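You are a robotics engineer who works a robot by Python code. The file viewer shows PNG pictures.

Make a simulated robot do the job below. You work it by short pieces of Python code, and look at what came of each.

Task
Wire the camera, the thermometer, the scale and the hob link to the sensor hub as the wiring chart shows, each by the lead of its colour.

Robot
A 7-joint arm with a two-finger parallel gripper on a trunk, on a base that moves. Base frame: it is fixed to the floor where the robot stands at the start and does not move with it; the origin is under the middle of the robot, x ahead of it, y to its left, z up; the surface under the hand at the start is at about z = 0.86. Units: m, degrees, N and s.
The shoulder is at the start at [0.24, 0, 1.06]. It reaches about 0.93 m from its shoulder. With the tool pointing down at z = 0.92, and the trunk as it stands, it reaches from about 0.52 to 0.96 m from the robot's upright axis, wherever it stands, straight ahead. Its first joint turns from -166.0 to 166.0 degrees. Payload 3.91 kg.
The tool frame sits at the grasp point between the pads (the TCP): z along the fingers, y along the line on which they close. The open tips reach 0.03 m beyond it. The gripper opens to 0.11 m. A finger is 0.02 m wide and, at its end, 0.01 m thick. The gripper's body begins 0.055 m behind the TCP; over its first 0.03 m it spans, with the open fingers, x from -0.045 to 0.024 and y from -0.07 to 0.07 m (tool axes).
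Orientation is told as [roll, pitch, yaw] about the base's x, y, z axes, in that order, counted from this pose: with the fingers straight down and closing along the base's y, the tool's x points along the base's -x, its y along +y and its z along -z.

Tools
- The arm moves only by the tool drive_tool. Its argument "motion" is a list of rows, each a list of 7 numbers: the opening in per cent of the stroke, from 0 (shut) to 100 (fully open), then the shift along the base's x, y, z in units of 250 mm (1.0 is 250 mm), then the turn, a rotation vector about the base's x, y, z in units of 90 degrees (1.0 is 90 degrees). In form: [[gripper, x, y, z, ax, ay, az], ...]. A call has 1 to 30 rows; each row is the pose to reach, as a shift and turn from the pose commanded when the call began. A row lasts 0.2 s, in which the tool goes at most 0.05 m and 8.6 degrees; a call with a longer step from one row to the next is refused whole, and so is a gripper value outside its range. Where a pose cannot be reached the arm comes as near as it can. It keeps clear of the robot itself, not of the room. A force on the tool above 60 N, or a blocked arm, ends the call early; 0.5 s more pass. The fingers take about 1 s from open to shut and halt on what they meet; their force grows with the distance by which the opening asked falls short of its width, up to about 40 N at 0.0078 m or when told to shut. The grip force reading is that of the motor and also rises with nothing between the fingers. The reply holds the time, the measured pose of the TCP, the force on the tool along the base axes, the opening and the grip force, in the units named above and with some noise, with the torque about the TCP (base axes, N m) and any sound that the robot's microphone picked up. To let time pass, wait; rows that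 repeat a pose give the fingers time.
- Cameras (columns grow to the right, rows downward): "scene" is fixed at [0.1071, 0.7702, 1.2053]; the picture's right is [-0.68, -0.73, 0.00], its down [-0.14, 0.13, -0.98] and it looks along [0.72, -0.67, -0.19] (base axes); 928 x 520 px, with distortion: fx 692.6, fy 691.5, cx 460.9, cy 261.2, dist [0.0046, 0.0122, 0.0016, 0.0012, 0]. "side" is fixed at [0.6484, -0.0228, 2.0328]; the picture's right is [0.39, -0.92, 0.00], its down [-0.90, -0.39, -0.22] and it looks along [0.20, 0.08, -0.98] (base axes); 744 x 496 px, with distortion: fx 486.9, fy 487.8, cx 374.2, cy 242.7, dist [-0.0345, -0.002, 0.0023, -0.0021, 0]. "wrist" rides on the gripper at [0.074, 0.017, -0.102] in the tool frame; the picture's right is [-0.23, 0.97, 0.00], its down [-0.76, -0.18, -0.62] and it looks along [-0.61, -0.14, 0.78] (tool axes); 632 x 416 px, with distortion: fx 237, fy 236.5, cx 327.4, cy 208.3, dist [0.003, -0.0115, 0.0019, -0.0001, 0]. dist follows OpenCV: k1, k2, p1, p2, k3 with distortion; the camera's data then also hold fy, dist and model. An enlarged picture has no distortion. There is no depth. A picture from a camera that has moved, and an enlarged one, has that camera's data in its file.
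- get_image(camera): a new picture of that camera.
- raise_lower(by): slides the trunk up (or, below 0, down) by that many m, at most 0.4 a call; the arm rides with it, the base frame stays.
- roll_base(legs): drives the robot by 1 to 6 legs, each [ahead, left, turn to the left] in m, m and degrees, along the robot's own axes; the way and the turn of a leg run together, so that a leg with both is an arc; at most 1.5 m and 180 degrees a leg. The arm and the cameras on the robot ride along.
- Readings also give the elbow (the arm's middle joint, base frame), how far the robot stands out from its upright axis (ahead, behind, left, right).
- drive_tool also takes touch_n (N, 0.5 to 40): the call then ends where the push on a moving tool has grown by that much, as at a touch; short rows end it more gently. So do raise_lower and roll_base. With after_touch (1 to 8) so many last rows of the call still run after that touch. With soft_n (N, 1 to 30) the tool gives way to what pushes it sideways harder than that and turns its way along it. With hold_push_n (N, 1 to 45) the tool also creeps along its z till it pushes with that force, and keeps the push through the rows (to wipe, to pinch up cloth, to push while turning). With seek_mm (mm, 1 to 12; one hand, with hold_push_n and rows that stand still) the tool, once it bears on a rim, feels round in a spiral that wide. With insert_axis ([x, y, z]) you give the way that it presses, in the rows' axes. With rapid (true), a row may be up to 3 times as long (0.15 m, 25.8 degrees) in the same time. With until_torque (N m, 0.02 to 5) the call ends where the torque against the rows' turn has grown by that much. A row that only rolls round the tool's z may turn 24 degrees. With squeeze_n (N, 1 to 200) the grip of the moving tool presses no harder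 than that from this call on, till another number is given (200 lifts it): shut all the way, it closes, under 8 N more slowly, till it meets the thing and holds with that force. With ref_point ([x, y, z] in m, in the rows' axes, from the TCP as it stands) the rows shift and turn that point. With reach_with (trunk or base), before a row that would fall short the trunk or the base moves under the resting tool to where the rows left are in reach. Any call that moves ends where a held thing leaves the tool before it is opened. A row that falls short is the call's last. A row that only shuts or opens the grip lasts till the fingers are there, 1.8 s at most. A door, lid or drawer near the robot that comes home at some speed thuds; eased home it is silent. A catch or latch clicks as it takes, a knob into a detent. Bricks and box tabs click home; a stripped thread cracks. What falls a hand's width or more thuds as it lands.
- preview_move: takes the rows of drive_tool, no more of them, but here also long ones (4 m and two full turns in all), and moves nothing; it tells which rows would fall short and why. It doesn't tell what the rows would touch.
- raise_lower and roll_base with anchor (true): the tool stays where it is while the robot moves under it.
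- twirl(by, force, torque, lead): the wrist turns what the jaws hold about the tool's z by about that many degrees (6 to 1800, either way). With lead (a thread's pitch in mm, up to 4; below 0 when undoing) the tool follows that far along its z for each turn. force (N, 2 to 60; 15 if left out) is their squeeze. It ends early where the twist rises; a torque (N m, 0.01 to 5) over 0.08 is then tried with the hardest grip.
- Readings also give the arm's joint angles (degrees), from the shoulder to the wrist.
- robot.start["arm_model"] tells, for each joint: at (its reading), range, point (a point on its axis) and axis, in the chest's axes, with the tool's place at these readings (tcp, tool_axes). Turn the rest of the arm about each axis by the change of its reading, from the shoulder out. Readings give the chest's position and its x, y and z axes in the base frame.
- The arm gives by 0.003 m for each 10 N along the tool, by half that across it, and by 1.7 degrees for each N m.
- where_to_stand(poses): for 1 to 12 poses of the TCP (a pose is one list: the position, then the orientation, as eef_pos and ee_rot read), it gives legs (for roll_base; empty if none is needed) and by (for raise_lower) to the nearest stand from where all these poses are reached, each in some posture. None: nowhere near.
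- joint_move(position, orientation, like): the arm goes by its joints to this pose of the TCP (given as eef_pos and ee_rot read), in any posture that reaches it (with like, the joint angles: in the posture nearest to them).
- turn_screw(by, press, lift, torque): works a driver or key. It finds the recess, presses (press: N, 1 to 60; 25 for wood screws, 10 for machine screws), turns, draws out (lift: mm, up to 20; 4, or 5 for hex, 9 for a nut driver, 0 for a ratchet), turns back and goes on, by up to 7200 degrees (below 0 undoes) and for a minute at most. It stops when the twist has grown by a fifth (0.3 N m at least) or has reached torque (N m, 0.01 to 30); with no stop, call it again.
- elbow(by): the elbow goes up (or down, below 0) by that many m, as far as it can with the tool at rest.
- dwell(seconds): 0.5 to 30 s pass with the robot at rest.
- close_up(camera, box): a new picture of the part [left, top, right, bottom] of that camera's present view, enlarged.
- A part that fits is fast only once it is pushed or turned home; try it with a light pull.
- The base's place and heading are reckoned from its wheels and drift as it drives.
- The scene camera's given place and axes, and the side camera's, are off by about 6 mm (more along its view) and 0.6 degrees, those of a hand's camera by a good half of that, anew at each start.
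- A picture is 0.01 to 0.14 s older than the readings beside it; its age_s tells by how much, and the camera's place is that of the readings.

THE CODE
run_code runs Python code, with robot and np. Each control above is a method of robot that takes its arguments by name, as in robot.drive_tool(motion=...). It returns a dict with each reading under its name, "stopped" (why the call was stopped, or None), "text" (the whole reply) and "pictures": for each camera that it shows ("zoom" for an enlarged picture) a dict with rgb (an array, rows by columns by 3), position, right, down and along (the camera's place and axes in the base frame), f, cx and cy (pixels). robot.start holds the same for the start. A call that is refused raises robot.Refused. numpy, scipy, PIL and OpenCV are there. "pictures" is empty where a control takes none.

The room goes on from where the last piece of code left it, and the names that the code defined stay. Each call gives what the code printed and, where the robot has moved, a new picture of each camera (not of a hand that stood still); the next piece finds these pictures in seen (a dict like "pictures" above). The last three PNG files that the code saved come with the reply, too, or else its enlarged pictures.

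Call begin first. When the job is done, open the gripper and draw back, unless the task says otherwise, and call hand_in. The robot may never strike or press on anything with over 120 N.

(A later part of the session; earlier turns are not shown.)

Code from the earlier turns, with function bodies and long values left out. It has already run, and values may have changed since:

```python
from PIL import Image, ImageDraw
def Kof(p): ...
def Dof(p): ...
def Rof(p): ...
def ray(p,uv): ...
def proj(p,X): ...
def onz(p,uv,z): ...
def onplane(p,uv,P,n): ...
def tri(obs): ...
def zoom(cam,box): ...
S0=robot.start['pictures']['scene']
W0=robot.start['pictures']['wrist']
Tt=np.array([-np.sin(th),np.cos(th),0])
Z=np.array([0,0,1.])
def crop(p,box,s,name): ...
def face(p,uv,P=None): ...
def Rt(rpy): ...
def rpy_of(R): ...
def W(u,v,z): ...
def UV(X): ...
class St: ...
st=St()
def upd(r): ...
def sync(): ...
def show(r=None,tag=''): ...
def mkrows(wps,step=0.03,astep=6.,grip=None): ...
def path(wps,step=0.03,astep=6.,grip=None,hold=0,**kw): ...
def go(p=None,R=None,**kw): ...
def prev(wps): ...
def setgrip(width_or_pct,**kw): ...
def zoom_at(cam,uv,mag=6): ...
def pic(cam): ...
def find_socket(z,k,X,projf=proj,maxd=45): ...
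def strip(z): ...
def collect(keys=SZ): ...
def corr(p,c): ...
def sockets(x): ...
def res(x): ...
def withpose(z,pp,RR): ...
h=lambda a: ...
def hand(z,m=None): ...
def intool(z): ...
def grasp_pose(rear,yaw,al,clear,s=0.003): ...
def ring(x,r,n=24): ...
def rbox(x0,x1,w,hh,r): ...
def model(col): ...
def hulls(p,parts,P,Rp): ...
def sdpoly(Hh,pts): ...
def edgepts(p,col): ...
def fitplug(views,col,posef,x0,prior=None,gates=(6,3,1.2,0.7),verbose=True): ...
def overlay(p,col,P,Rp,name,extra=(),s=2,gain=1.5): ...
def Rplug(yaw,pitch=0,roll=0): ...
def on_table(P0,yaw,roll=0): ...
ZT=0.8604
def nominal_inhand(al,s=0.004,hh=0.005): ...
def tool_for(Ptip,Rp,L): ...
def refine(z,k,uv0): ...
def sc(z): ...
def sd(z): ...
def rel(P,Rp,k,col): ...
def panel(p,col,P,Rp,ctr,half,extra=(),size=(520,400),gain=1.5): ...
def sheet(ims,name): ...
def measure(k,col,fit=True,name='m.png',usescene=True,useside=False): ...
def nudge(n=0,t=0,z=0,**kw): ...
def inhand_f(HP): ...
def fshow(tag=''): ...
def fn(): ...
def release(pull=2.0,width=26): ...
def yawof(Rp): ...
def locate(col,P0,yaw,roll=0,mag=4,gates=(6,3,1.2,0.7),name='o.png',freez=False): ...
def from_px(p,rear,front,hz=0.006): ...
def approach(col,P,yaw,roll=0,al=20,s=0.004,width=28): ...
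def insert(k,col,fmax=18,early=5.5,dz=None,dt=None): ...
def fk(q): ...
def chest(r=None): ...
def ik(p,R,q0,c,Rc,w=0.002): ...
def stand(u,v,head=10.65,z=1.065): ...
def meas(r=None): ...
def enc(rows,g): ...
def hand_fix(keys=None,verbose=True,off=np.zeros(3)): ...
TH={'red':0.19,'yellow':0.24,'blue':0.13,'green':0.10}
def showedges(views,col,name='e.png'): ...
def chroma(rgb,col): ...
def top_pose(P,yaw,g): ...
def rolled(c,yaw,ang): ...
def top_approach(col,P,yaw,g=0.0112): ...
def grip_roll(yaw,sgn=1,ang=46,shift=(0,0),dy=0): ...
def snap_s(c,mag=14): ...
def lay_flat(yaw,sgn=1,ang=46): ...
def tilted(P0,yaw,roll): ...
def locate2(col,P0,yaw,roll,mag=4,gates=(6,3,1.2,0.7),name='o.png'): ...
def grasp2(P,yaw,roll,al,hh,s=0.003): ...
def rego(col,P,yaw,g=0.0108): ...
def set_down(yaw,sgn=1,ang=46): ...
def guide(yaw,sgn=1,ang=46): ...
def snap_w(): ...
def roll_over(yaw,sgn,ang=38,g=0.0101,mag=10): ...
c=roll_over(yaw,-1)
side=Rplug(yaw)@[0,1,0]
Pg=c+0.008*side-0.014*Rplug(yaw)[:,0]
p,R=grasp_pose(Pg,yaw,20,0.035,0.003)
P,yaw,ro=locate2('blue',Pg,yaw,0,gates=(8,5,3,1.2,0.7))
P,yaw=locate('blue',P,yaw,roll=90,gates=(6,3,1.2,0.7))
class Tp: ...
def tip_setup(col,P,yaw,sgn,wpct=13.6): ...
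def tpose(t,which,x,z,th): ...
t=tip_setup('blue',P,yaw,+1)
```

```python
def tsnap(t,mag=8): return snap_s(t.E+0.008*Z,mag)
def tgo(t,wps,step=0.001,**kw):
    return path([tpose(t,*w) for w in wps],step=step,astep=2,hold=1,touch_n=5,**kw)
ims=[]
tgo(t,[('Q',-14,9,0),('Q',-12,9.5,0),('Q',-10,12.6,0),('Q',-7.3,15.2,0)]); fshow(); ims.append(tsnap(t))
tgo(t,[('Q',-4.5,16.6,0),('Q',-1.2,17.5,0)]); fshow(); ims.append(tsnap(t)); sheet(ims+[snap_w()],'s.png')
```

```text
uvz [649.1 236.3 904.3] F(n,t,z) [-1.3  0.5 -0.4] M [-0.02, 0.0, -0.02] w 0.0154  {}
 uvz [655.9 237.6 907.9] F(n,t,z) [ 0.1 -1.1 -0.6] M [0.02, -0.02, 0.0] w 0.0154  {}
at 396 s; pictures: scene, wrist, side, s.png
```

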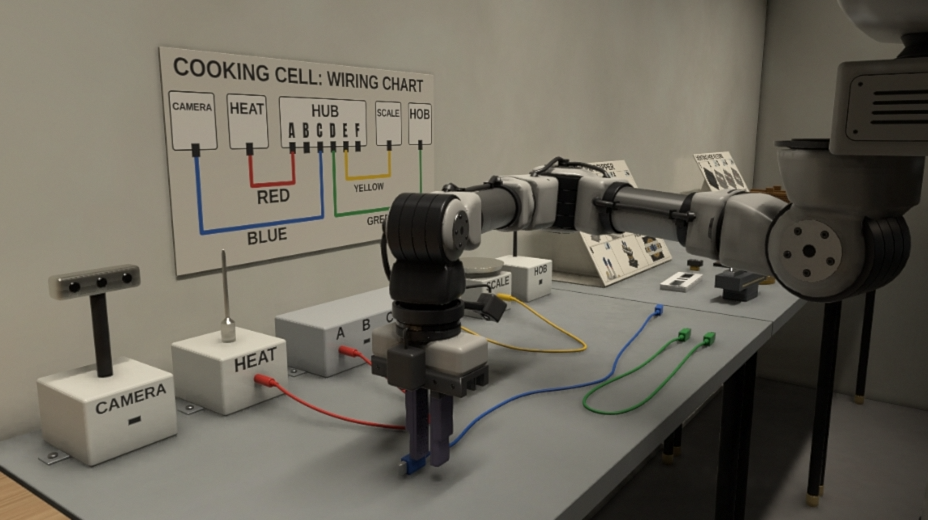

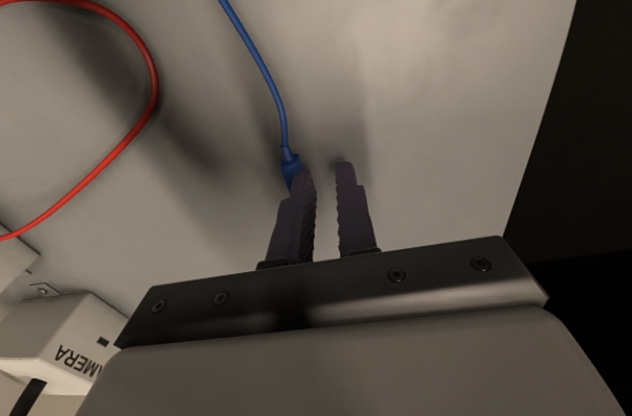

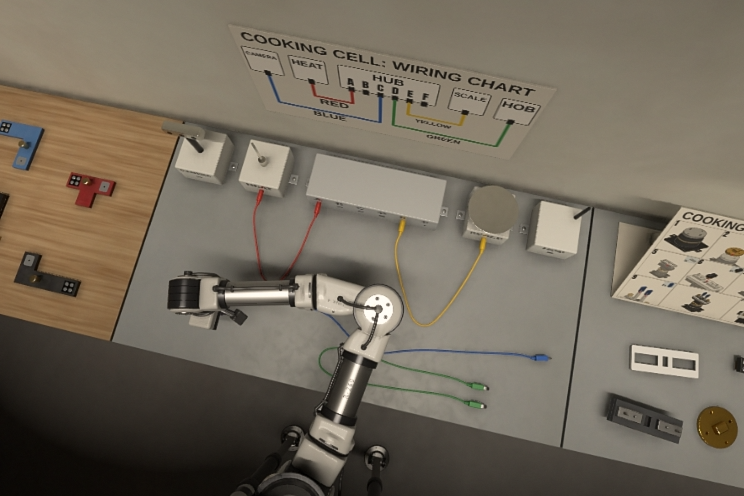

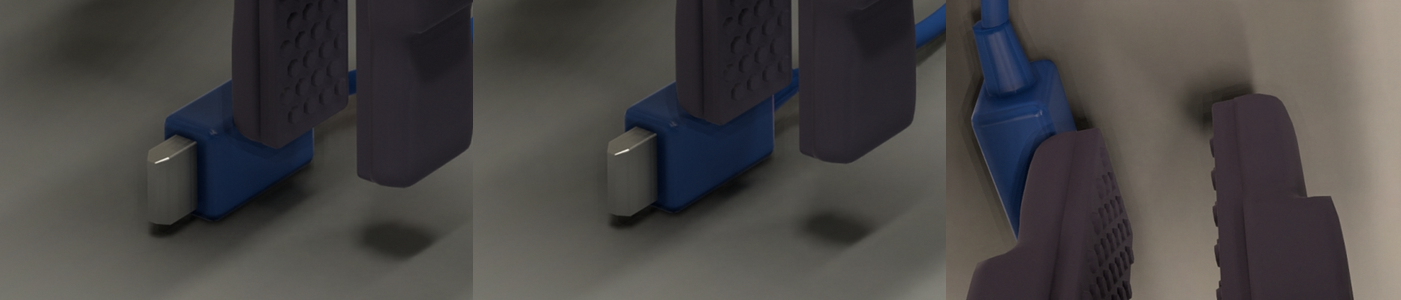

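```python
r=go(st.p-0.004*t.side+0.004*Z,step=0.002); r=go(st.p+0.015*Z,step=0.005,grip=26,hold=3)
P,yaw=locate('blue',t.P+0.006*t.side,t.yaw,roll=90,gates=(6,3,1.2,0.7)); print(UV(P),yaw)
P,yaw=top_approach('blue',P,yaw,g=0.0100)
cq=W(0.645,0.205,ZT+0.024)
prev([rolled(cq,105,0),rolled(cq,105,38),rolled(cq-0.013*Z,105,38)])
cc,Rc=chest(); pp,RR=rolled(cq-0.013*Z,105,38); qq,e=ik(pp,RR,np.array(st.last['joint angles']),cc,Rc); print(np.round(qq),e,[UV(cc+Rc@j) for j in fk(qq)[2][3:]])
```

```text
fit [ 2.28 -3.12 -1.68] n [322] rms mm 0.27
[0.6805 0.2207 0.8684] 100.30109515764396
 t 399.0 uvz [0.6767 0.236  0.9208] rot [0.0, 0.0, 100.4] F(uvz) [-0.6 -0.3 -0.5] M [0.02, -0.01, 0.0] w 0.0284 gf 0.0 q [16.8, 94.8, -86.6, 117.1, 95.8, -90.8, 10.7]  
fit [0.77 1.46 0.97] n [317] rms mm 0.28
 uvz [678.2 237.3 901.8] F(n,t,z) [-0.2 -0.1  0.3] M [-0.02, 0.0, -0.02] w 0.0284  {}
fit [-0.2  -0.08 -0.08] n [281] rms mm 0.18
tips-rear mm [14.1 -0.6  3.4] yaw diff -0.2
every row is in reach
[  19.   80.  -86.  101.  119. -102.   -7.] 6.0596829087241e-05 [array([ 0.7015, -0.1337,  1.0258]), array([ 0.753 , -0.025 ,  1.0319]), array([0.7893, 0.2159, 1.0566]), array([0.7463, 0.2127, 1.0014])]
at 401 s; pictures: scene, wrist, side, o.png, s.png
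```

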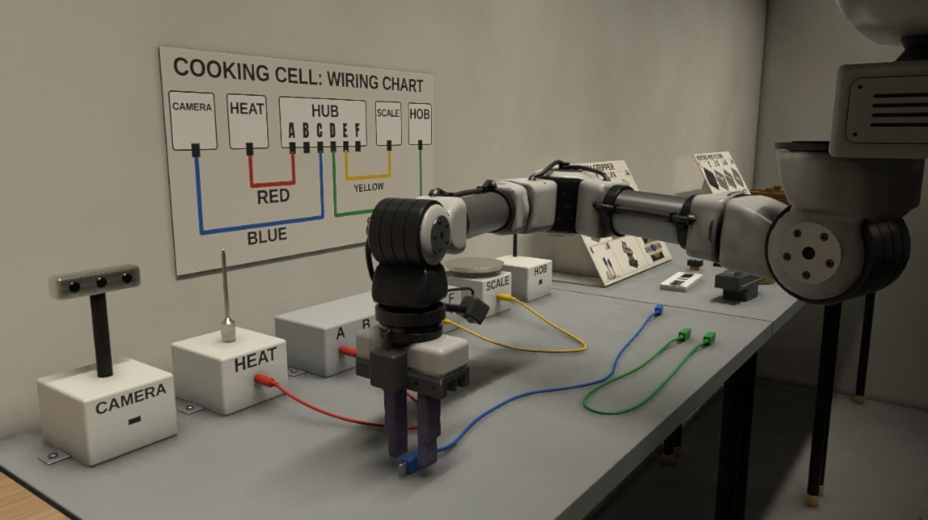

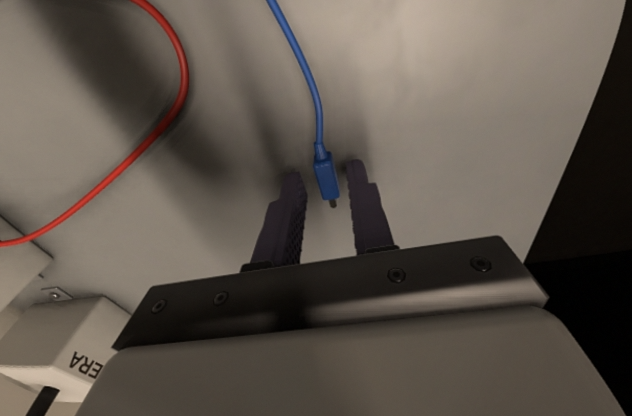

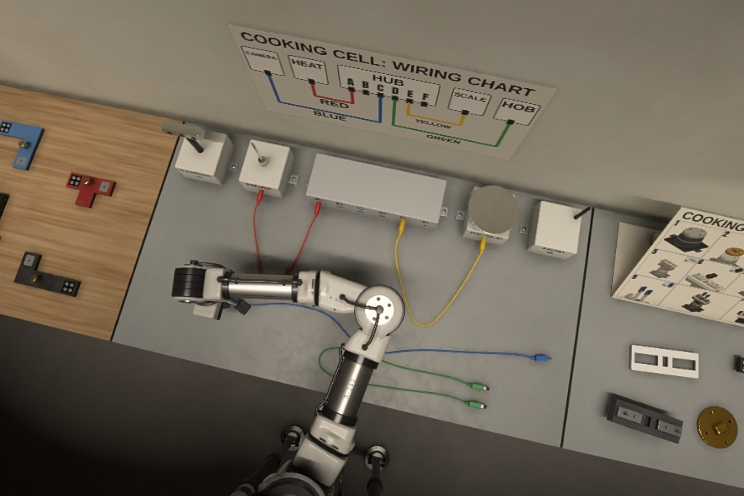

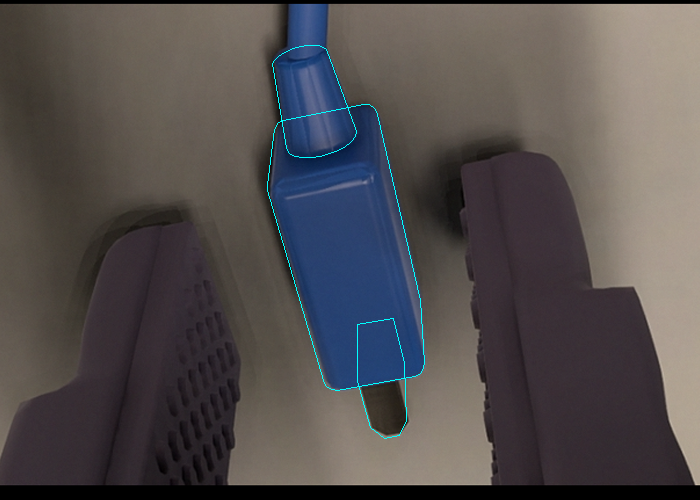

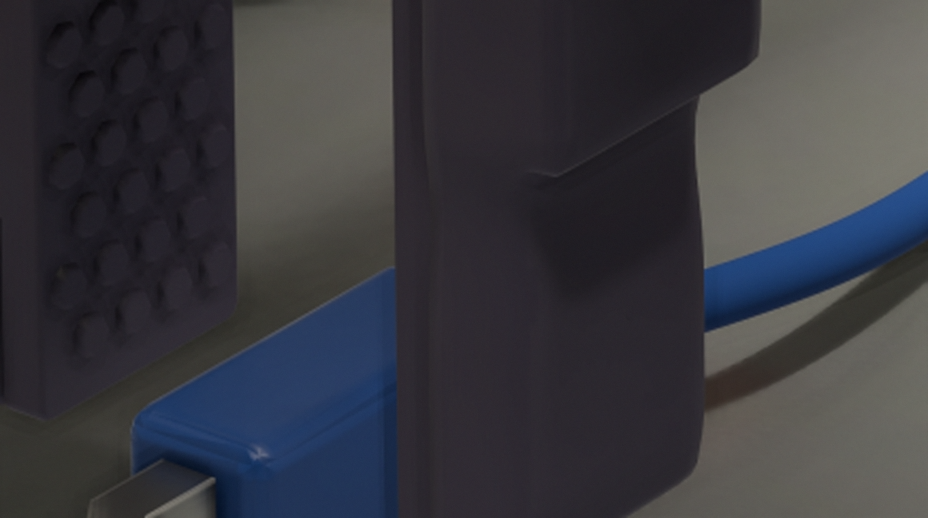

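```python
r=go(st.p+Rplug(yaw)@[0,0.0006,-0.001],hold=1)
r=setgrip(0,squeeze_n=14); upd(robot.dwell(seconds=0.7)); show()
r=go(st.p+0.014*Z,step=0.004); yaw=108.
r=path([rolled(cq,yaw,0)],step=0.006,hold=1)
c=roll_over(yaw,+1)
ims=[]
for i in range(4):
    r=go(st.p+0.0013*Z,step=0.0004,hold=2); ims.append(snap_s(c,10))
sheet(ims,'s2.png')
```

```text
t 403.8 uvz [0.6776 0.2365 0.8998] rot [0.0, 0.1, 101.4] F(uvz) [-0.1  0.1  0.6] M [0.0, 0.01, 0.0] w 0.0111 gf 15.5 q [16.6, 93.1, -88.8, 117.1, 93.3, -89.7, 9.8]  
 t 409.0 uvz [0.6596 0.2087 0.9081] rot [37.7, 0.2, 108.2] F(uvz) [-0.2  1.2  0.1] M [-0.02, -0.01, 0.03] w 0.0111 gf 15.1 q [17.2, 82.7, -86.8, 100.7, 120.7, -102.5, -8.8]  
[0.7161, 0.0071, 1.0447]
!! stopped: stopped in row 10: the force on the tool changed by as much as was asked; the commanded pose now lies on the row's line, as far along as the tool got
touch uvz [658.2 208.7 894.8] F(n,t,z) [-1.2 -0.5  0.1] M [0.0, 0.04, -0.02] w 0.0111 STOP {}
tips above table 0.010663330164036755
drag uvz [671.4 210.5 894.9] F(n,t,z) [-0.8 -1.1  0. ] M [0.03, -0.01, -0.01] w 0.0138  {}
down uvz [672.9 209.6 894.8] F(n,t,z) [-0.4  0.6  0.7] M [-0.02, -0.02, 0.01] w 0.0138  {}
at 423 s; pictures: scene, wrist, side, s.png, s2.png
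```

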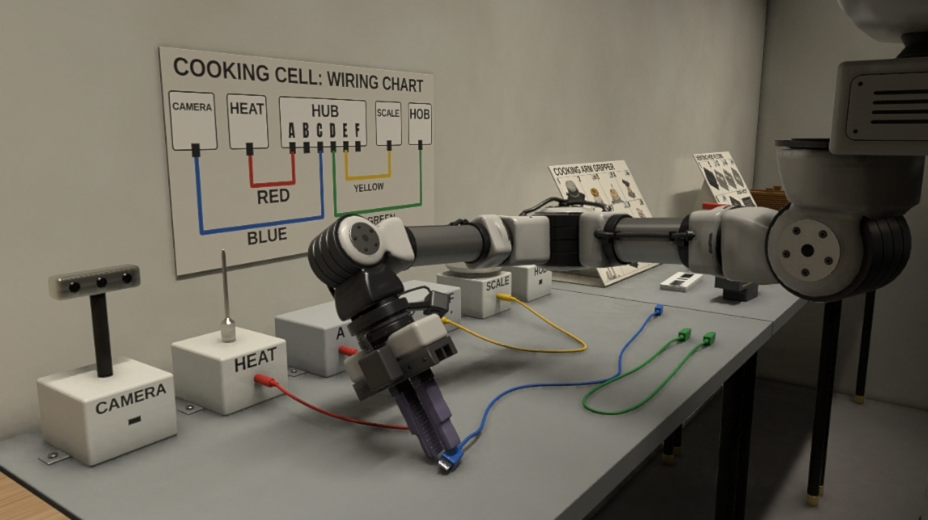

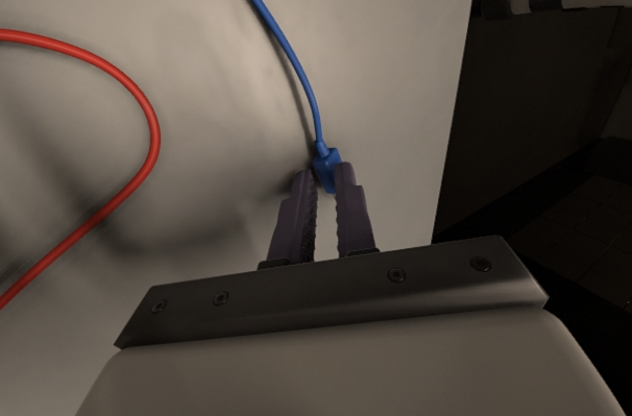

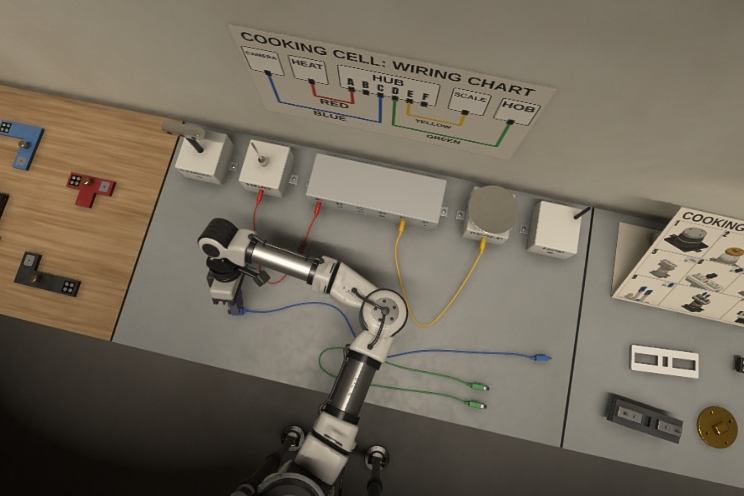

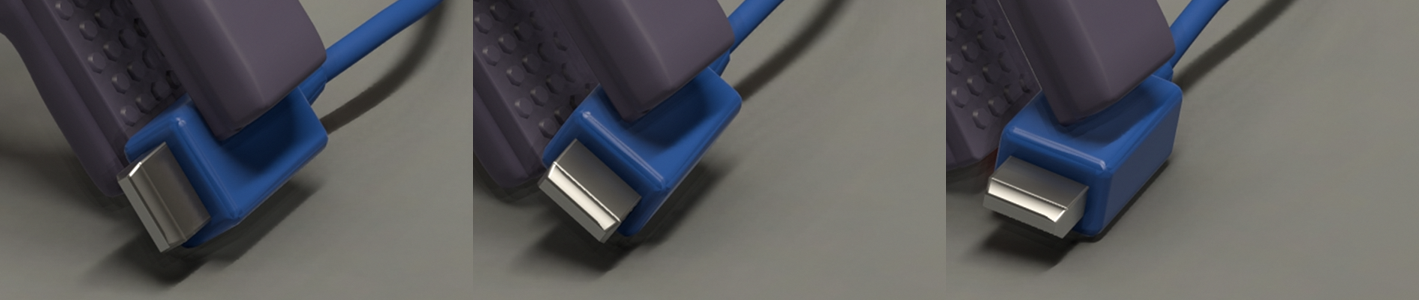

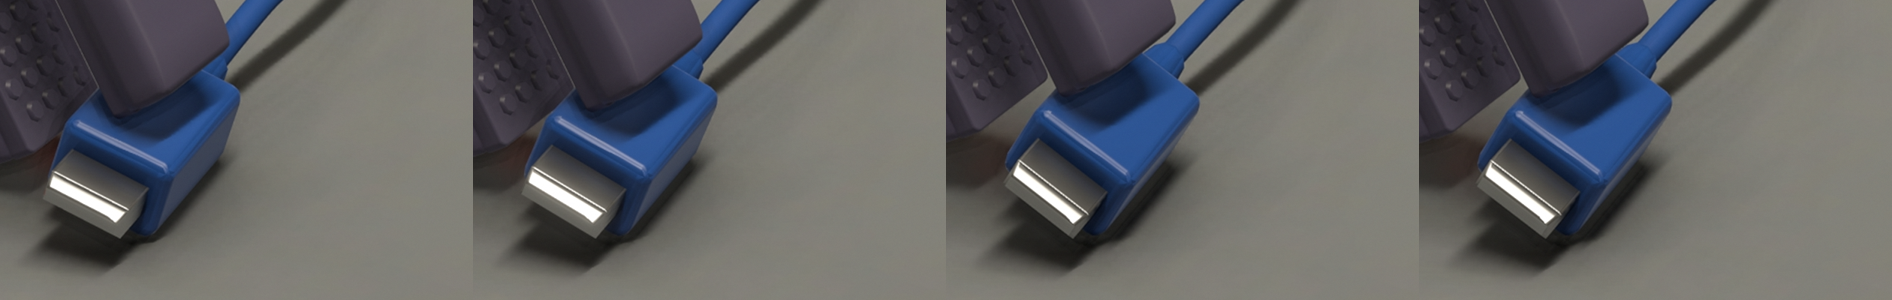

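```python
def roll_scene(col,P0,yaw,ro,mag=10):
    z=sc(zoom_at('scene',proj(sc(S0),np.r_[P0[:2],ZT+0.008]+0.014*Rplug(yaw)[:,0]),mag))
    x,P,Rp=fitplug([z],col,tilted(P0,yaw,ro),[0,0,0,0],gates=(6,3,1.2,0.7),verbose=False)
    print('roll',round(ro+x[3],1),'yaw',round(yaw+x[2],1),UV(P)); return panel(z,col,P,Rp,P+0.016*Rp[:,0],0.028,size=(473,330)),P,yaw+x[2],ro+x[3]
Pg=c+0.004*Rplug(yaw)@[0,-1,0]-0.014*Rplug(yaw)[:,0]
ims=[]; im,P,yw,ro=roll_scene('blue',Pg,yaw,-30); ims.append(im)
for i in range(2):
    r=go(st.p+0.001*Z,step=0.0003,hold=2); im,P,yw,ro=roll_scene('blue',P,yw,ro); ims.append(im)
sheet(ims,'s2.png')
```

```text
roll -54.8 yaw 121.2 [0.6643 0.1874 0.8704]
roll -31.4 yaw 115.0 [0.6614 0.1903 0.8697]
roll -32.3 yaw 114.3 [0.6602 0.1902 0.8697]
at 426 s; pictures: scene, wrist, side, s2.png
```

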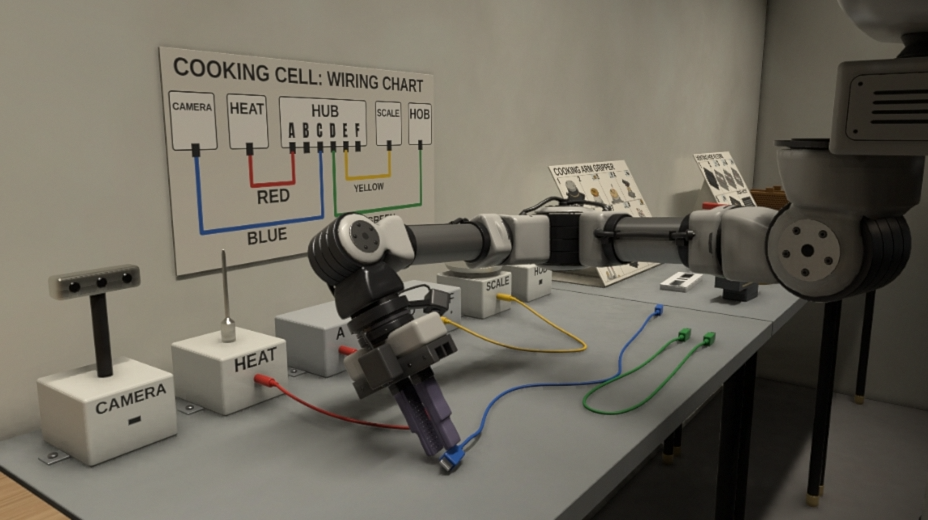

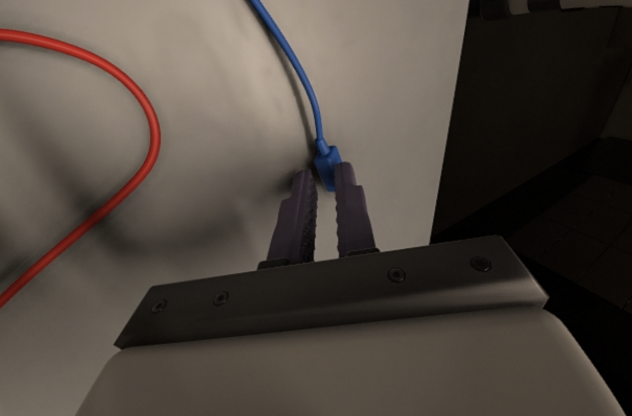

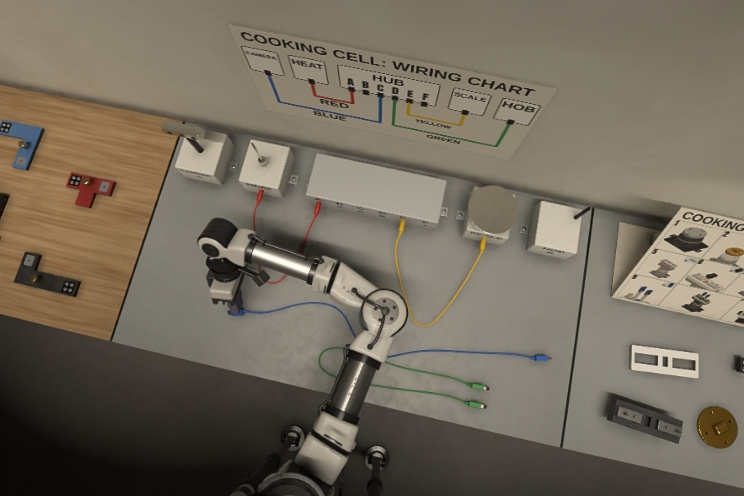

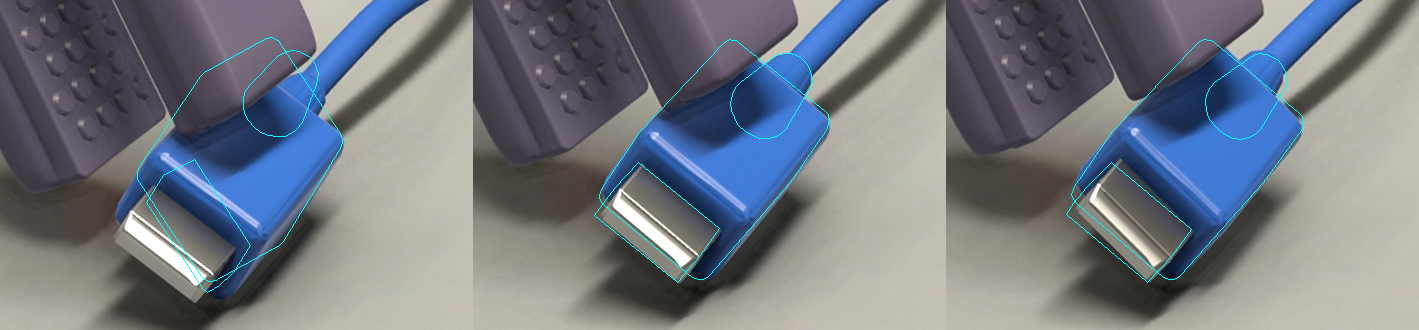

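```python
r=go(st.p-0.0072*Z+0.001*Rplug(yaw)@[0,-1,0],step=0.0006,hold=2,touch_n=2.5); fshow()
def state(col,P0,yw,ro,sgn=1,mag=10,scene=True):
    "plug pose from the wrist picture (commanded frame) and the fingers' edges relative to its pivot edge"
    hp=(st.p,meas()[1]); c=np.r_[P0[:2],ZT+0.007]+0.014*Rplug(yw)[:,0]
    z=hand(zoom_at('wrist',proj(hand(W0,hp),c),5),hp)
    x,P,Rp=fitplug([z],col,tilted(P0,yw,ro),[0,0,0,0],gates=(4,2,1.2,0.7),verbose=False); yw+=x[2]; ro+=x[3]
    E=P+Rp@[0.014,sgn*0.008,-0.006]; side=Rplug(yw)@[0,-sgn,0]; w=st.last['width']; out=[]
    for nm,k in(('U',1),('L',-1)):
        q=st.p+hp[1]@[0,sgn*k*w/2,0.03]-E; out.append((nm,round(q@side*1000,1),round(q[2]*1000,1),round(q@Rp[:,0]*1000,1)))
    print('yaw %.1f roll %.1f'%(yw,ro),out,'tool',st.last['ee_rot'],'w',w)
    ims=[panel(z,col,P,Rp,P+0.014*Rp[:,0],0.03,size=(420,300))]
    if scene: ims.append(snap_s(c,mag))
    return ims,P,yw,ro
ims,P,yw,ro=state('blue',P+0.003*Rplug(yaw)@[0,-1,0],112,-6); sheet(ims,'s.png')
```

```text
uvz [676.4 209.6 894.8] F(n,t,z) [ 0.1 -0.1 -0. ] M [0.0, -0.01, 0.0] w 0.0138  {}
yaw 119.2 roll -7.5 [('U', np.float64(8.5), np.float64(12.3), np.float64(0.1)), ('L', np.float64(20.1), np.float64(5.1), np.float64(-2.2))] tool [31.1, -0.1, 108.0] w 0.0138
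at 429 s; pictures: scene, wrist, side, s.png
```

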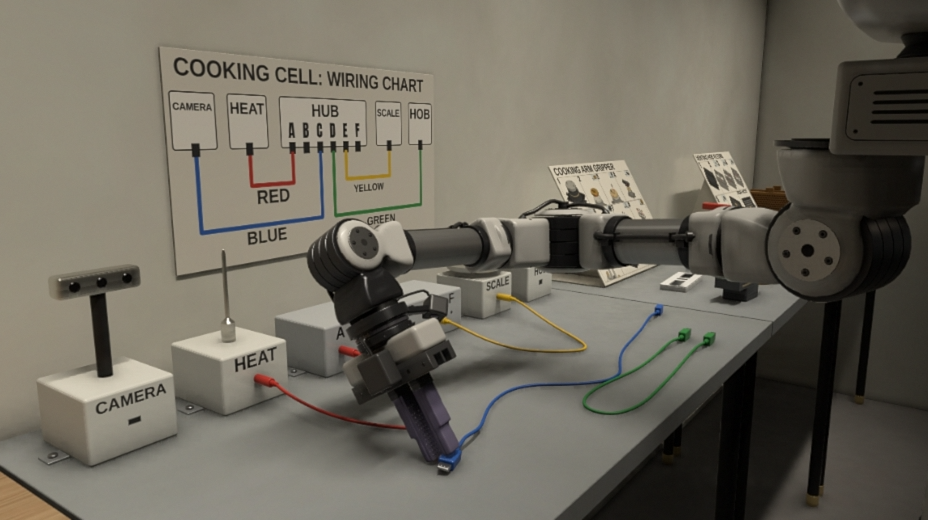

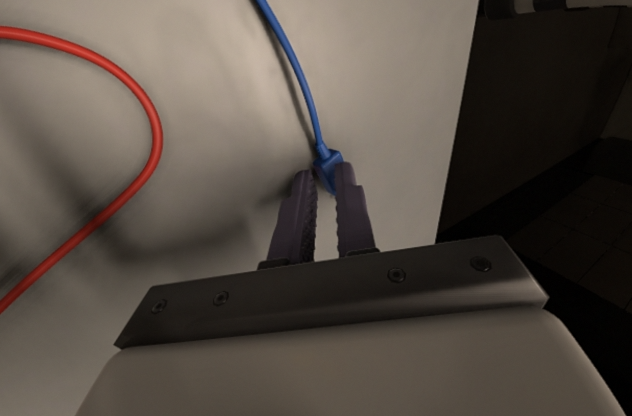

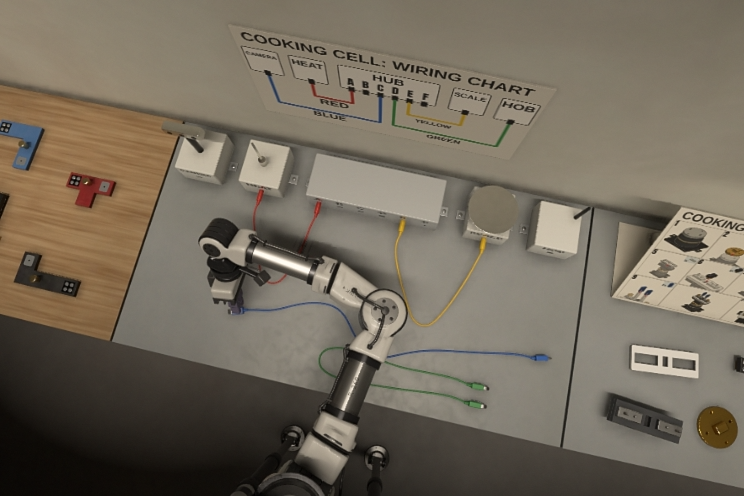

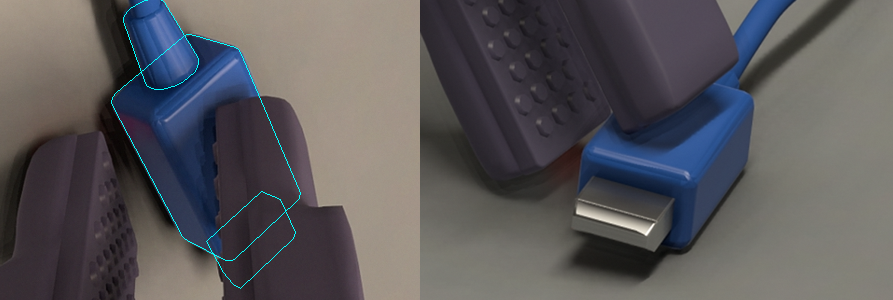

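```python
import inspect
names=['go','path','prev','setgrip','nudge','sync','meas','show','fshow','fn','upd','Rt','Rplug','rolled','top_pose','grasp_pose','grasp2','ik','fk','chest','zoom_at','proj','onz','hand','sc','sd','from_px','locate','locate2','roll_scene','state','snap_s','snap_w','sheet','panel','showedges','fitplug','model','hand_fix','top_approach','roll_over','tip_setup','tpose','tgo','rego','approach','nominal_inhand','tool_for','measure','insert','release','inhand_f','W','UV']
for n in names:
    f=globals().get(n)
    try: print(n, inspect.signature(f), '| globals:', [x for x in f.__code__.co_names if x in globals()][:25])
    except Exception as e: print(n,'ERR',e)
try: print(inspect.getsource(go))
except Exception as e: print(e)
from PIL import Image
a=robot.get_image(camera='scene'); b=robot.get_image(camera='side'); c=robot.get_image(camera='wrist')
for r,k in ((a,'scene'),(b,'side'),(c,'wrist')):
    im=Image.fromarray(r['pictures'][k]['rgb']); im=im.resize((int(im.width*1.6),int(im.height*1.6)),Image.LANCZOS); im.save('now_%s.png'%k)
print(c['text'])
print({k:v for k,v in vars(st).items()} if hasattr(st,'__dict__') else st)
```

```text
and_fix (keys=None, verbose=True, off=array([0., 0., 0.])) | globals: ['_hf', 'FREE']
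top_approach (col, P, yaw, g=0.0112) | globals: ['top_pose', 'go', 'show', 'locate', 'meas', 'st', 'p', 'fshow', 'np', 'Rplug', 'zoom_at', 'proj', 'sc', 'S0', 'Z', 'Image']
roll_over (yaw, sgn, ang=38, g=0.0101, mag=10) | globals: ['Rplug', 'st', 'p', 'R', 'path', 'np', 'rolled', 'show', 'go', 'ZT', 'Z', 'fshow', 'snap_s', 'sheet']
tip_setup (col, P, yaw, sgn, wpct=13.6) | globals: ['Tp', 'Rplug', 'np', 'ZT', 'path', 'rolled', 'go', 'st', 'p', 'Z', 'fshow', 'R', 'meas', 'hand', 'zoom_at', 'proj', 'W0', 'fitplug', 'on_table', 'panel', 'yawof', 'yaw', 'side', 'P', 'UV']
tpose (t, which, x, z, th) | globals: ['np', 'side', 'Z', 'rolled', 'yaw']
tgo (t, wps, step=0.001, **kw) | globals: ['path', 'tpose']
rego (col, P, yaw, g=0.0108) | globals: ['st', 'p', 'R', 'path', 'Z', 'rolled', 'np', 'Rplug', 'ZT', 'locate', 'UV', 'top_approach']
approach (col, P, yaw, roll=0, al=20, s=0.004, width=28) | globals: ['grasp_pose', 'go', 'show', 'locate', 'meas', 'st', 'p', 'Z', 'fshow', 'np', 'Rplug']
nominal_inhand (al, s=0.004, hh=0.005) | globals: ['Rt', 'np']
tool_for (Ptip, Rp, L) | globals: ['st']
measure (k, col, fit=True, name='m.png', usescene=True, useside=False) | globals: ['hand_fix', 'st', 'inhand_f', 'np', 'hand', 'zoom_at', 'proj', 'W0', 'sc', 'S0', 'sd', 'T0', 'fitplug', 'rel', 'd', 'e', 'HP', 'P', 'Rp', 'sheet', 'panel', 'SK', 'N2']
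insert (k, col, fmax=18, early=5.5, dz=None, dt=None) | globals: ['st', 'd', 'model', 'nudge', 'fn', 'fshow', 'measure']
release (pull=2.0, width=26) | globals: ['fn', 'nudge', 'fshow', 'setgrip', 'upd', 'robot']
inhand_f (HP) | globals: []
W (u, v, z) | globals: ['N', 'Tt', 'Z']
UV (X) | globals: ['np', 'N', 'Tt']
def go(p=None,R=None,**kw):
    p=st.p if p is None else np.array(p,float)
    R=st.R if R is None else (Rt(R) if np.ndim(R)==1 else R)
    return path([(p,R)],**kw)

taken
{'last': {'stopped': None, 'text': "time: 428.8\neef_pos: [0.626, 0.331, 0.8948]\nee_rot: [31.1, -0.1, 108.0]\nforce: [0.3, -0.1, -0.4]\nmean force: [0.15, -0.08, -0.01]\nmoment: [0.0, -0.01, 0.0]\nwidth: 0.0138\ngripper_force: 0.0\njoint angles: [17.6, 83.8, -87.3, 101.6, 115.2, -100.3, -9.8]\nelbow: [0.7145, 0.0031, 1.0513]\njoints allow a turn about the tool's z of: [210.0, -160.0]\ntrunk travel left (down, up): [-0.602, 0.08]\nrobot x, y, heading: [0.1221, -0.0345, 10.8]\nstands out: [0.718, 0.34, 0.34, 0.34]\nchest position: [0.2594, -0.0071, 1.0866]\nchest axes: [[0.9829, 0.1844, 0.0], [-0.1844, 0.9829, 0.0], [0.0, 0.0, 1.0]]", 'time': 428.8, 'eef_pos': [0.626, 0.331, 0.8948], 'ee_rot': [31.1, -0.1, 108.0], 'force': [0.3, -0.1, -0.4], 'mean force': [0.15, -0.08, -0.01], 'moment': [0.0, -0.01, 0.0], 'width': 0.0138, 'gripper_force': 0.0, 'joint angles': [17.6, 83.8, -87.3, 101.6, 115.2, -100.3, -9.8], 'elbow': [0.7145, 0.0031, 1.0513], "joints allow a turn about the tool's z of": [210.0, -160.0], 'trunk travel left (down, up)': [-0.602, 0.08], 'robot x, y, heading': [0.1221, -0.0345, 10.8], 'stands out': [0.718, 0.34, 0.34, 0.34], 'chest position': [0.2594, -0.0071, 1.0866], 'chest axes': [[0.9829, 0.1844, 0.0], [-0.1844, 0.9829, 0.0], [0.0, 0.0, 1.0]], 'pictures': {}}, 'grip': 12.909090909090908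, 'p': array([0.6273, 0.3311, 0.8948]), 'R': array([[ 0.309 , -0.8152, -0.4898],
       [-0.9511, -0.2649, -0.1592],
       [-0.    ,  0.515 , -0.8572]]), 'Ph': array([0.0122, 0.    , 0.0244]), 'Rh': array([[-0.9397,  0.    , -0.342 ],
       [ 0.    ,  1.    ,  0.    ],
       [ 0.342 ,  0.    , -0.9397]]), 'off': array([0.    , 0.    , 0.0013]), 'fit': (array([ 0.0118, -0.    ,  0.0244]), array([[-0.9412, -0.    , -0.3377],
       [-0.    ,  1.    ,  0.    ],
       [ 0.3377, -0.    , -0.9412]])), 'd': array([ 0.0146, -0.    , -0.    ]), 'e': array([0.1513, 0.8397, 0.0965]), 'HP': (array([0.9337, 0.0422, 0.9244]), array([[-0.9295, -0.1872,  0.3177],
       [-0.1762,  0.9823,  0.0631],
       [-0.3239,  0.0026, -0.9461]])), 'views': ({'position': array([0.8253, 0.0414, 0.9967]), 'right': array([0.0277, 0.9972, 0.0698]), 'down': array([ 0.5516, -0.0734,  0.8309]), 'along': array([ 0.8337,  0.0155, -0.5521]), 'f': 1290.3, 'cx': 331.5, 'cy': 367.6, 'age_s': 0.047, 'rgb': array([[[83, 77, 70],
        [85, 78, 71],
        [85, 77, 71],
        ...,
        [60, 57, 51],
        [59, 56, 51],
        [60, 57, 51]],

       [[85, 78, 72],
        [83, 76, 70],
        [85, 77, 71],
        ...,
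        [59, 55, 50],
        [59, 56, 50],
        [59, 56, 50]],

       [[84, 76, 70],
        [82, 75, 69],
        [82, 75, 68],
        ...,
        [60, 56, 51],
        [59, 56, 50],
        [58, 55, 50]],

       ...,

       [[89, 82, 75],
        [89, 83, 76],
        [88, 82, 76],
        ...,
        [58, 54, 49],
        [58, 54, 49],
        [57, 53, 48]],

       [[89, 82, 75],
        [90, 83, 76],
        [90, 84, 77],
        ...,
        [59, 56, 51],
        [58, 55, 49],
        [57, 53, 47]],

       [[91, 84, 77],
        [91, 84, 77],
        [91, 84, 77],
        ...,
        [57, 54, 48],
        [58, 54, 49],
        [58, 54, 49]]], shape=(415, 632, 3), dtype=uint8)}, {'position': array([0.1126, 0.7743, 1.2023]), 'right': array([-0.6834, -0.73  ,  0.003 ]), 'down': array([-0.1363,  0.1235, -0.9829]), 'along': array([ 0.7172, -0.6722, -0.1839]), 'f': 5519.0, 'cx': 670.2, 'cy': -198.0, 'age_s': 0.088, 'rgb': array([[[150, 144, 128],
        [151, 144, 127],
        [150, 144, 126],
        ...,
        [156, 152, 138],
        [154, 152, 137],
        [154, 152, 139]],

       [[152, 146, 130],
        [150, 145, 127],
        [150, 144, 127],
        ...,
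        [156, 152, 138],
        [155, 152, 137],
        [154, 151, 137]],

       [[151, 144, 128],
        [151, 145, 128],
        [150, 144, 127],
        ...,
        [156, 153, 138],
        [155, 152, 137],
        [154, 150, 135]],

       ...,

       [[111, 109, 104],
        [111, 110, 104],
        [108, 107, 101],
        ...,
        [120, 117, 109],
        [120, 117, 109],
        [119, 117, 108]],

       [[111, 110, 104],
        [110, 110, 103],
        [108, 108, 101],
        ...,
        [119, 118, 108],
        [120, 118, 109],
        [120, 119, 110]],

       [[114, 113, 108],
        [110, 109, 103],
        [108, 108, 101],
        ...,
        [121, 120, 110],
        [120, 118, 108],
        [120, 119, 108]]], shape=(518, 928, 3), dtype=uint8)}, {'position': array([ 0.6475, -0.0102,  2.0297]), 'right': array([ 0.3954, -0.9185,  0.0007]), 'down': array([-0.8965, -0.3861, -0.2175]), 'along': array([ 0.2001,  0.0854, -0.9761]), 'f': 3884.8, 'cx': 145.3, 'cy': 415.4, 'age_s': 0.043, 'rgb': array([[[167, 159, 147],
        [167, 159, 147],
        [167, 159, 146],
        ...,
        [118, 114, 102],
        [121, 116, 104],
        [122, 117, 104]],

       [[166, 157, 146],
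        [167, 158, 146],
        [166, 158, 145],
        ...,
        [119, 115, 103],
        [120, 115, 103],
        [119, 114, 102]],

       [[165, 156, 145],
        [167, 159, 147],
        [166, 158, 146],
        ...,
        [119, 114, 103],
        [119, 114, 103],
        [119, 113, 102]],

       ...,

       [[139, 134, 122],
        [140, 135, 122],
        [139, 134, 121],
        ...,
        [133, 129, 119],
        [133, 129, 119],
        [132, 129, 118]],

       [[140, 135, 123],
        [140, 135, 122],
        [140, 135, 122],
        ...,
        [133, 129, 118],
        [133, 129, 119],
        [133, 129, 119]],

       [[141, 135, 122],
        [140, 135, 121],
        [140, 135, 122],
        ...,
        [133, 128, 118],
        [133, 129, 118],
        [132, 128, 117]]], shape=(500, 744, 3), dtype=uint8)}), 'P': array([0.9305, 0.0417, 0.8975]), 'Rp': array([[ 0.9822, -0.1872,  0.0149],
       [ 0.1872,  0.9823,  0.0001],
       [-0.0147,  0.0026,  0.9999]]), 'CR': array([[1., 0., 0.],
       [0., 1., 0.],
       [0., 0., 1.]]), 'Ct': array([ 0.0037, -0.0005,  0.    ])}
at 429 s; pictures: now_scene.png, now_side.png, now_wrist.png
```

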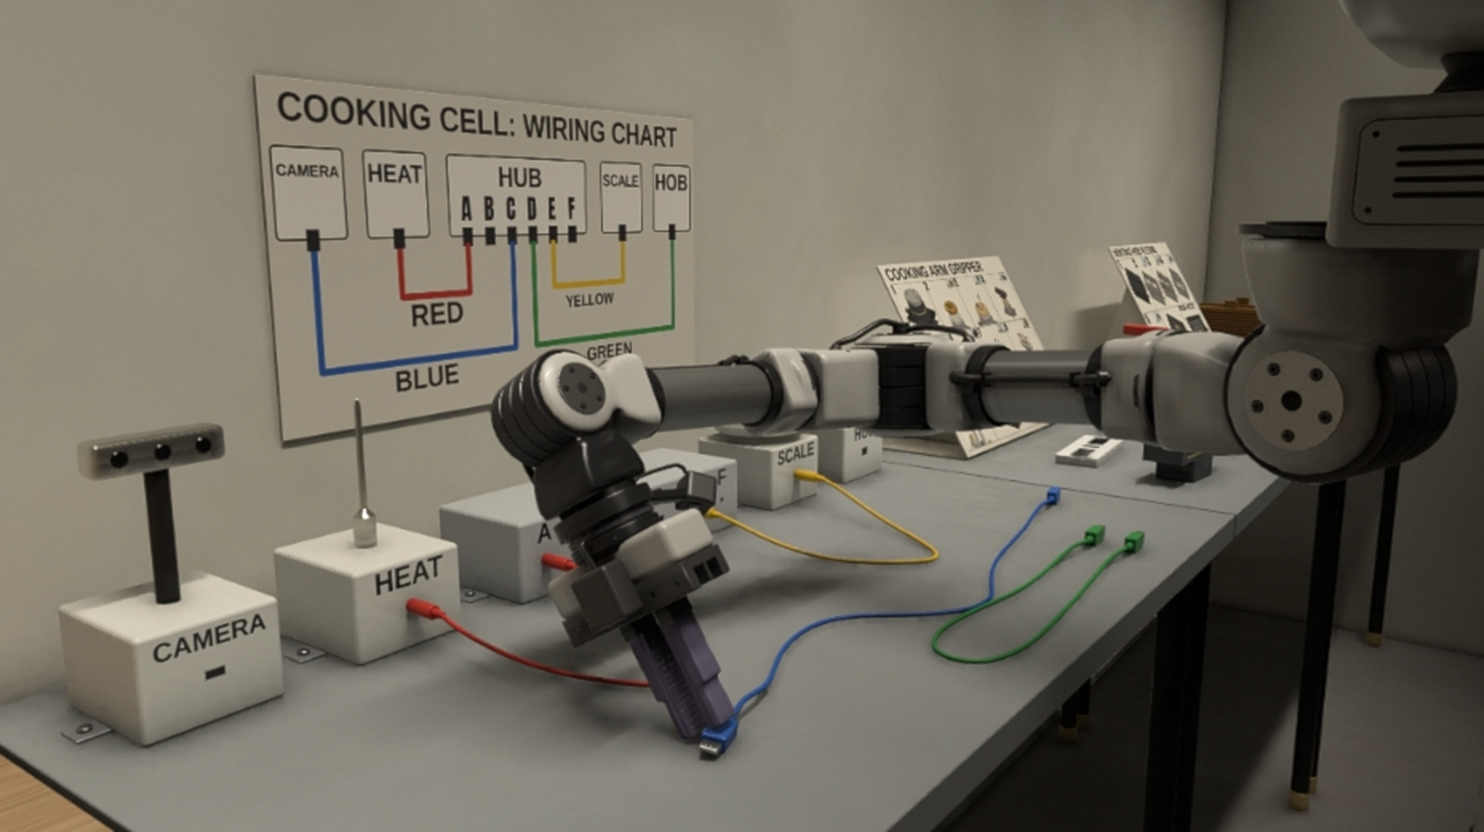

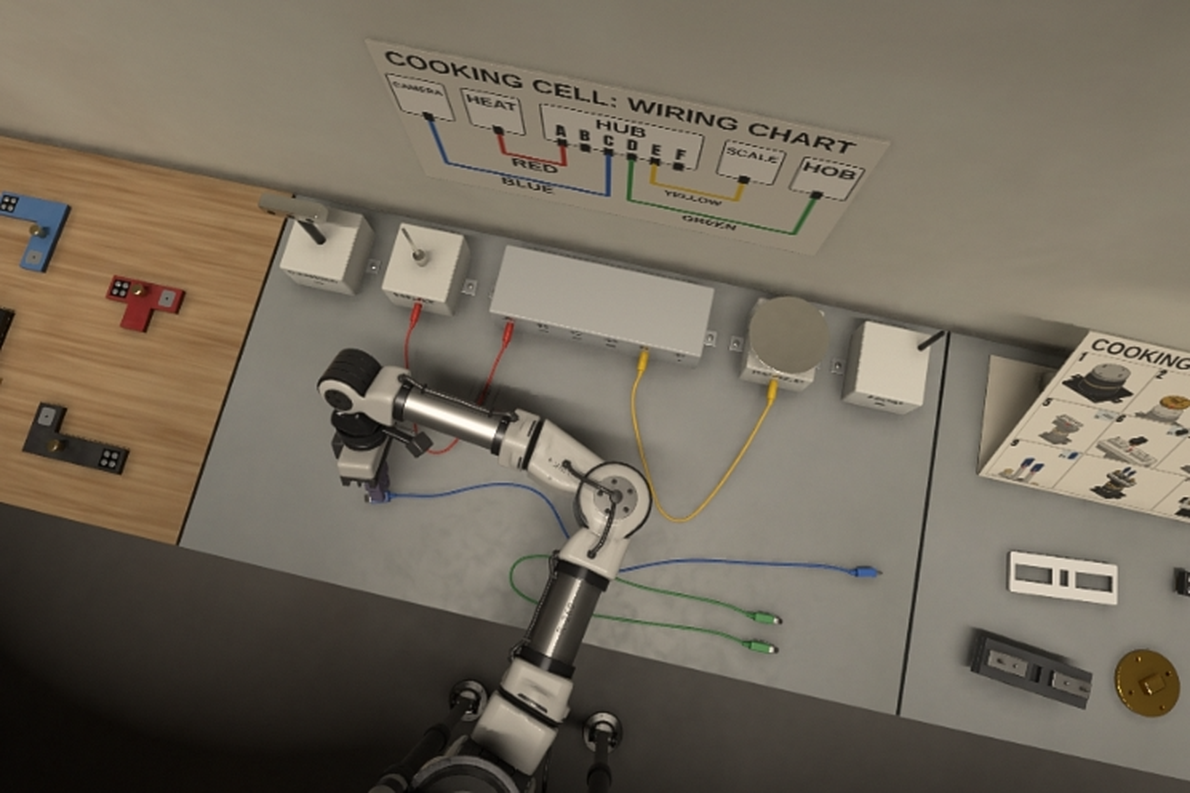

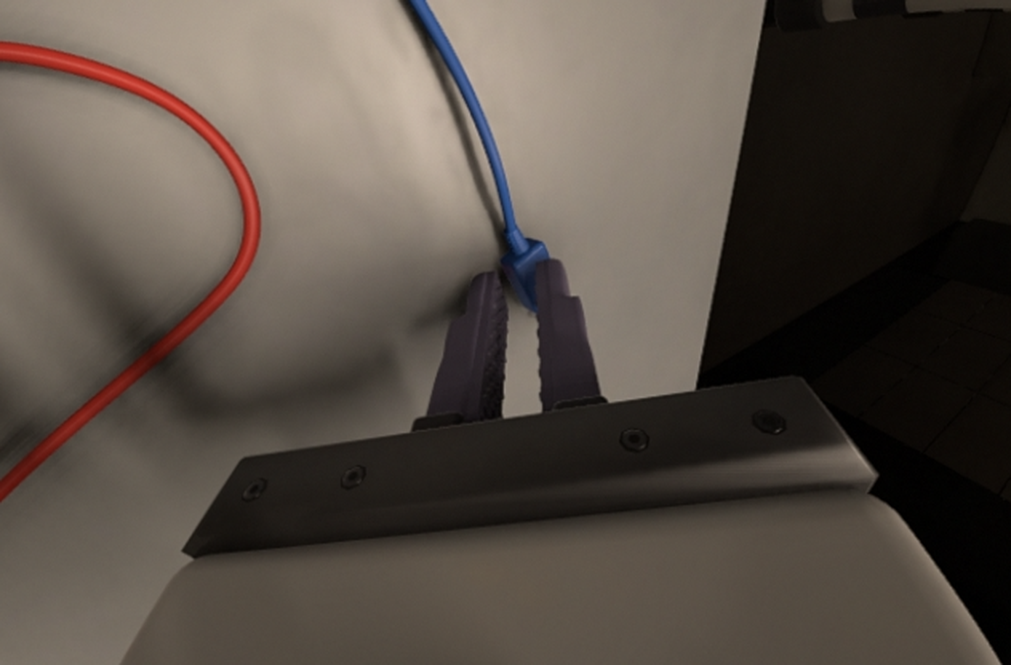

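```python
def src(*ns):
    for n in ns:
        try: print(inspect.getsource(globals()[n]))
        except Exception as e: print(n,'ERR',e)
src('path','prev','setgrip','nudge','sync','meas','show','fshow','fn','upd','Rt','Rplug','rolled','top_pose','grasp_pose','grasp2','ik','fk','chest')
```

```text
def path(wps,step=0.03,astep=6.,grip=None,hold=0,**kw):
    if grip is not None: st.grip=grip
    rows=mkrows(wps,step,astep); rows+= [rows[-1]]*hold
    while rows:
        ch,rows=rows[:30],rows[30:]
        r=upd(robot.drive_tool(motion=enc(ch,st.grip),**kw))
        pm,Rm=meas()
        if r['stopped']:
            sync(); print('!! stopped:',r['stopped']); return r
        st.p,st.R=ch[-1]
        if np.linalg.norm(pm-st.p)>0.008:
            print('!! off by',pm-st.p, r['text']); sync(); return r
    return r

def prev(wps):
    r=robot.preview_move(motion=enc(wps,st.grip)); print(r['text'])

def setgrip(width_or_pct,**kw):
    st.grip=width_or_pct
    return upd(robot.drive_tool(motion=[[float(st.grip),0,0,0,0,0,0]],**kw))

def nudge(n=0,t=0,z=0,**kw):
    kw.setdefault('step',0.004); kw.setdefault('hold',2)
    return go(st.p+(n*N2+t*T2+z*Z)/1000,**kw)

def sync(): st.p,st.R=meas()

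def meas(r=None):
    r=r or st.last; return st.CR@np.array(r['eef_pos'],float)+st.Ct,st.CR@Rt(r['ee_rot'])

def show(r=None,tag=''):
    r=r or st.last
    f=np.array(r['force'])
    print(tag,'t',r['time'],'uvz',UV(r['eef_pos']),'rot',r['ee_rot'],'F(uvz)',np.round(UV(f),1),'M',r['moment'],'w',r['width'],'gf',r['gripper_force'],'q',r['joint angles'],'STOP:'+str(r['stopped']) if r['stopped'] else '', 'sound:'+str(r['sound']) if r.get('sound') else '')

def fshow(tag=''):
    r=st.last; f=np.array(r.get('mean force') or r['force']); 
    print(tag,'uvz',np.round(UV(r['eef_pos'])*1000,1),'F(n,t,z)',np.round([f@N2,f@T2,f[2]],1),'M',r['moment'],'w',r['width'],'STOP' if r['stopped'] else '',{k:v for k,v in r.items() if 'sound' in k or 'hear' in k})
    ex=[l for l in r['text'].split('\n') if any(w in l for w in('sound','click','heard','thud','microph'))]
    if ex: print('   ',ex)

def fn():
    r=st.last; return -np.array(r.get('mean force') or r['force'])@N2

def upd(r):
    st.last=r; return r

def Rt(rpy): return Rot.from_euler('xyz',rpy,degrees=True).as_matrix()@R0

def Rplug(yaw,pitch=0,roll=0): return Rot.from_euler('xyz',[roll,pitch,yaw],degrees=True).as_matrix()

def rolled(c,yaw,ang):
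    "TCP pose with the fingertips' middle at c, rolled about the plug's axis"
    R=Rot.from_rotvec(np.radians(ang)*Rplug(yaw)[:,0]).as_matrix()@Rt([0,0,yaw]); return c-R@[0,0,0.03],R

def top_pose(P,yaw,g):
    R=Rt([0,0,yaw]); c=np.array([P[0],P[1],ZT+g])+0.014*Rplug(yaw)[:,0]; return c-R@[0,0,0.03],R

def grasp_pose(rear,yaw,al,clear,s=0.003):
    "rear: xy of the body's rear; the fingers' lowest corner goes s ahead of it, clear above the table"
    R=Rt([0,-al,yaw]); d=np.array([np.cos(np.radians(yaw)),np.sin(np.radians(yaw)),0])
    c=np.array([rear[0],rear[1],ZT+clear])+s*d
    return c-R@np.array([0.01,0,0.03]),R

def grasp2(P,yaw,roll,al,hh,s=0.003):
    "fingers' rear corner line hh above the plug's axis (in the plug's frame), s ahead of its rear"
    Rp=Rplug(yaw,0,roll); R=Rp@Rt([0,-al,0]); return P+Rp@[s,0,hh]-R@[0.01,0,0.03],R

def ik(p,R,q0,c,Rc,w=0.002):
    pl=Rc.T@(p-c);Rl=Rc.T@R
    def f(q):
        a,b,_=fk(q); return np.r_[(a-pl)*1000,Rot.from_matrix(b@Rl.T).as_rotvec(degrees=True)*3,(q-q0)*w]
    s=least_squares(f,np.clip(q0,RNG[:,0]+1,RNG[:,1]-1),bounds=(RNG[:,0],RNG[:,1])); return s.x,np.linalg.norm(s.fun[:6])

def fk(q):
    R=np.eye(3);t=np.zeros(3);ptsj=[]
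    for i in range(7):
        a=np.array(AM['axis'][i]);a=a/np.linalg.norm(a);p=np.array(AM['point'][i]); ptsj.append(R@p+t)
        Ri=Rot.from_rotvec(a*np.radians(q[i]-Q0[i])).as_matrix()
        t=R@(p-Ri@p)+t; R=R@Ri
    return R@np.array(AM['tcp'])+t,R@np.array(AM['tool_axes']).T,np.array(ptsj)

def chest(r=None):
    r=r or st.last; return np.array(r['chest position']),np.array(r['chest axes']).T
at 429 s; pictures: none, as the robot has not moved
```

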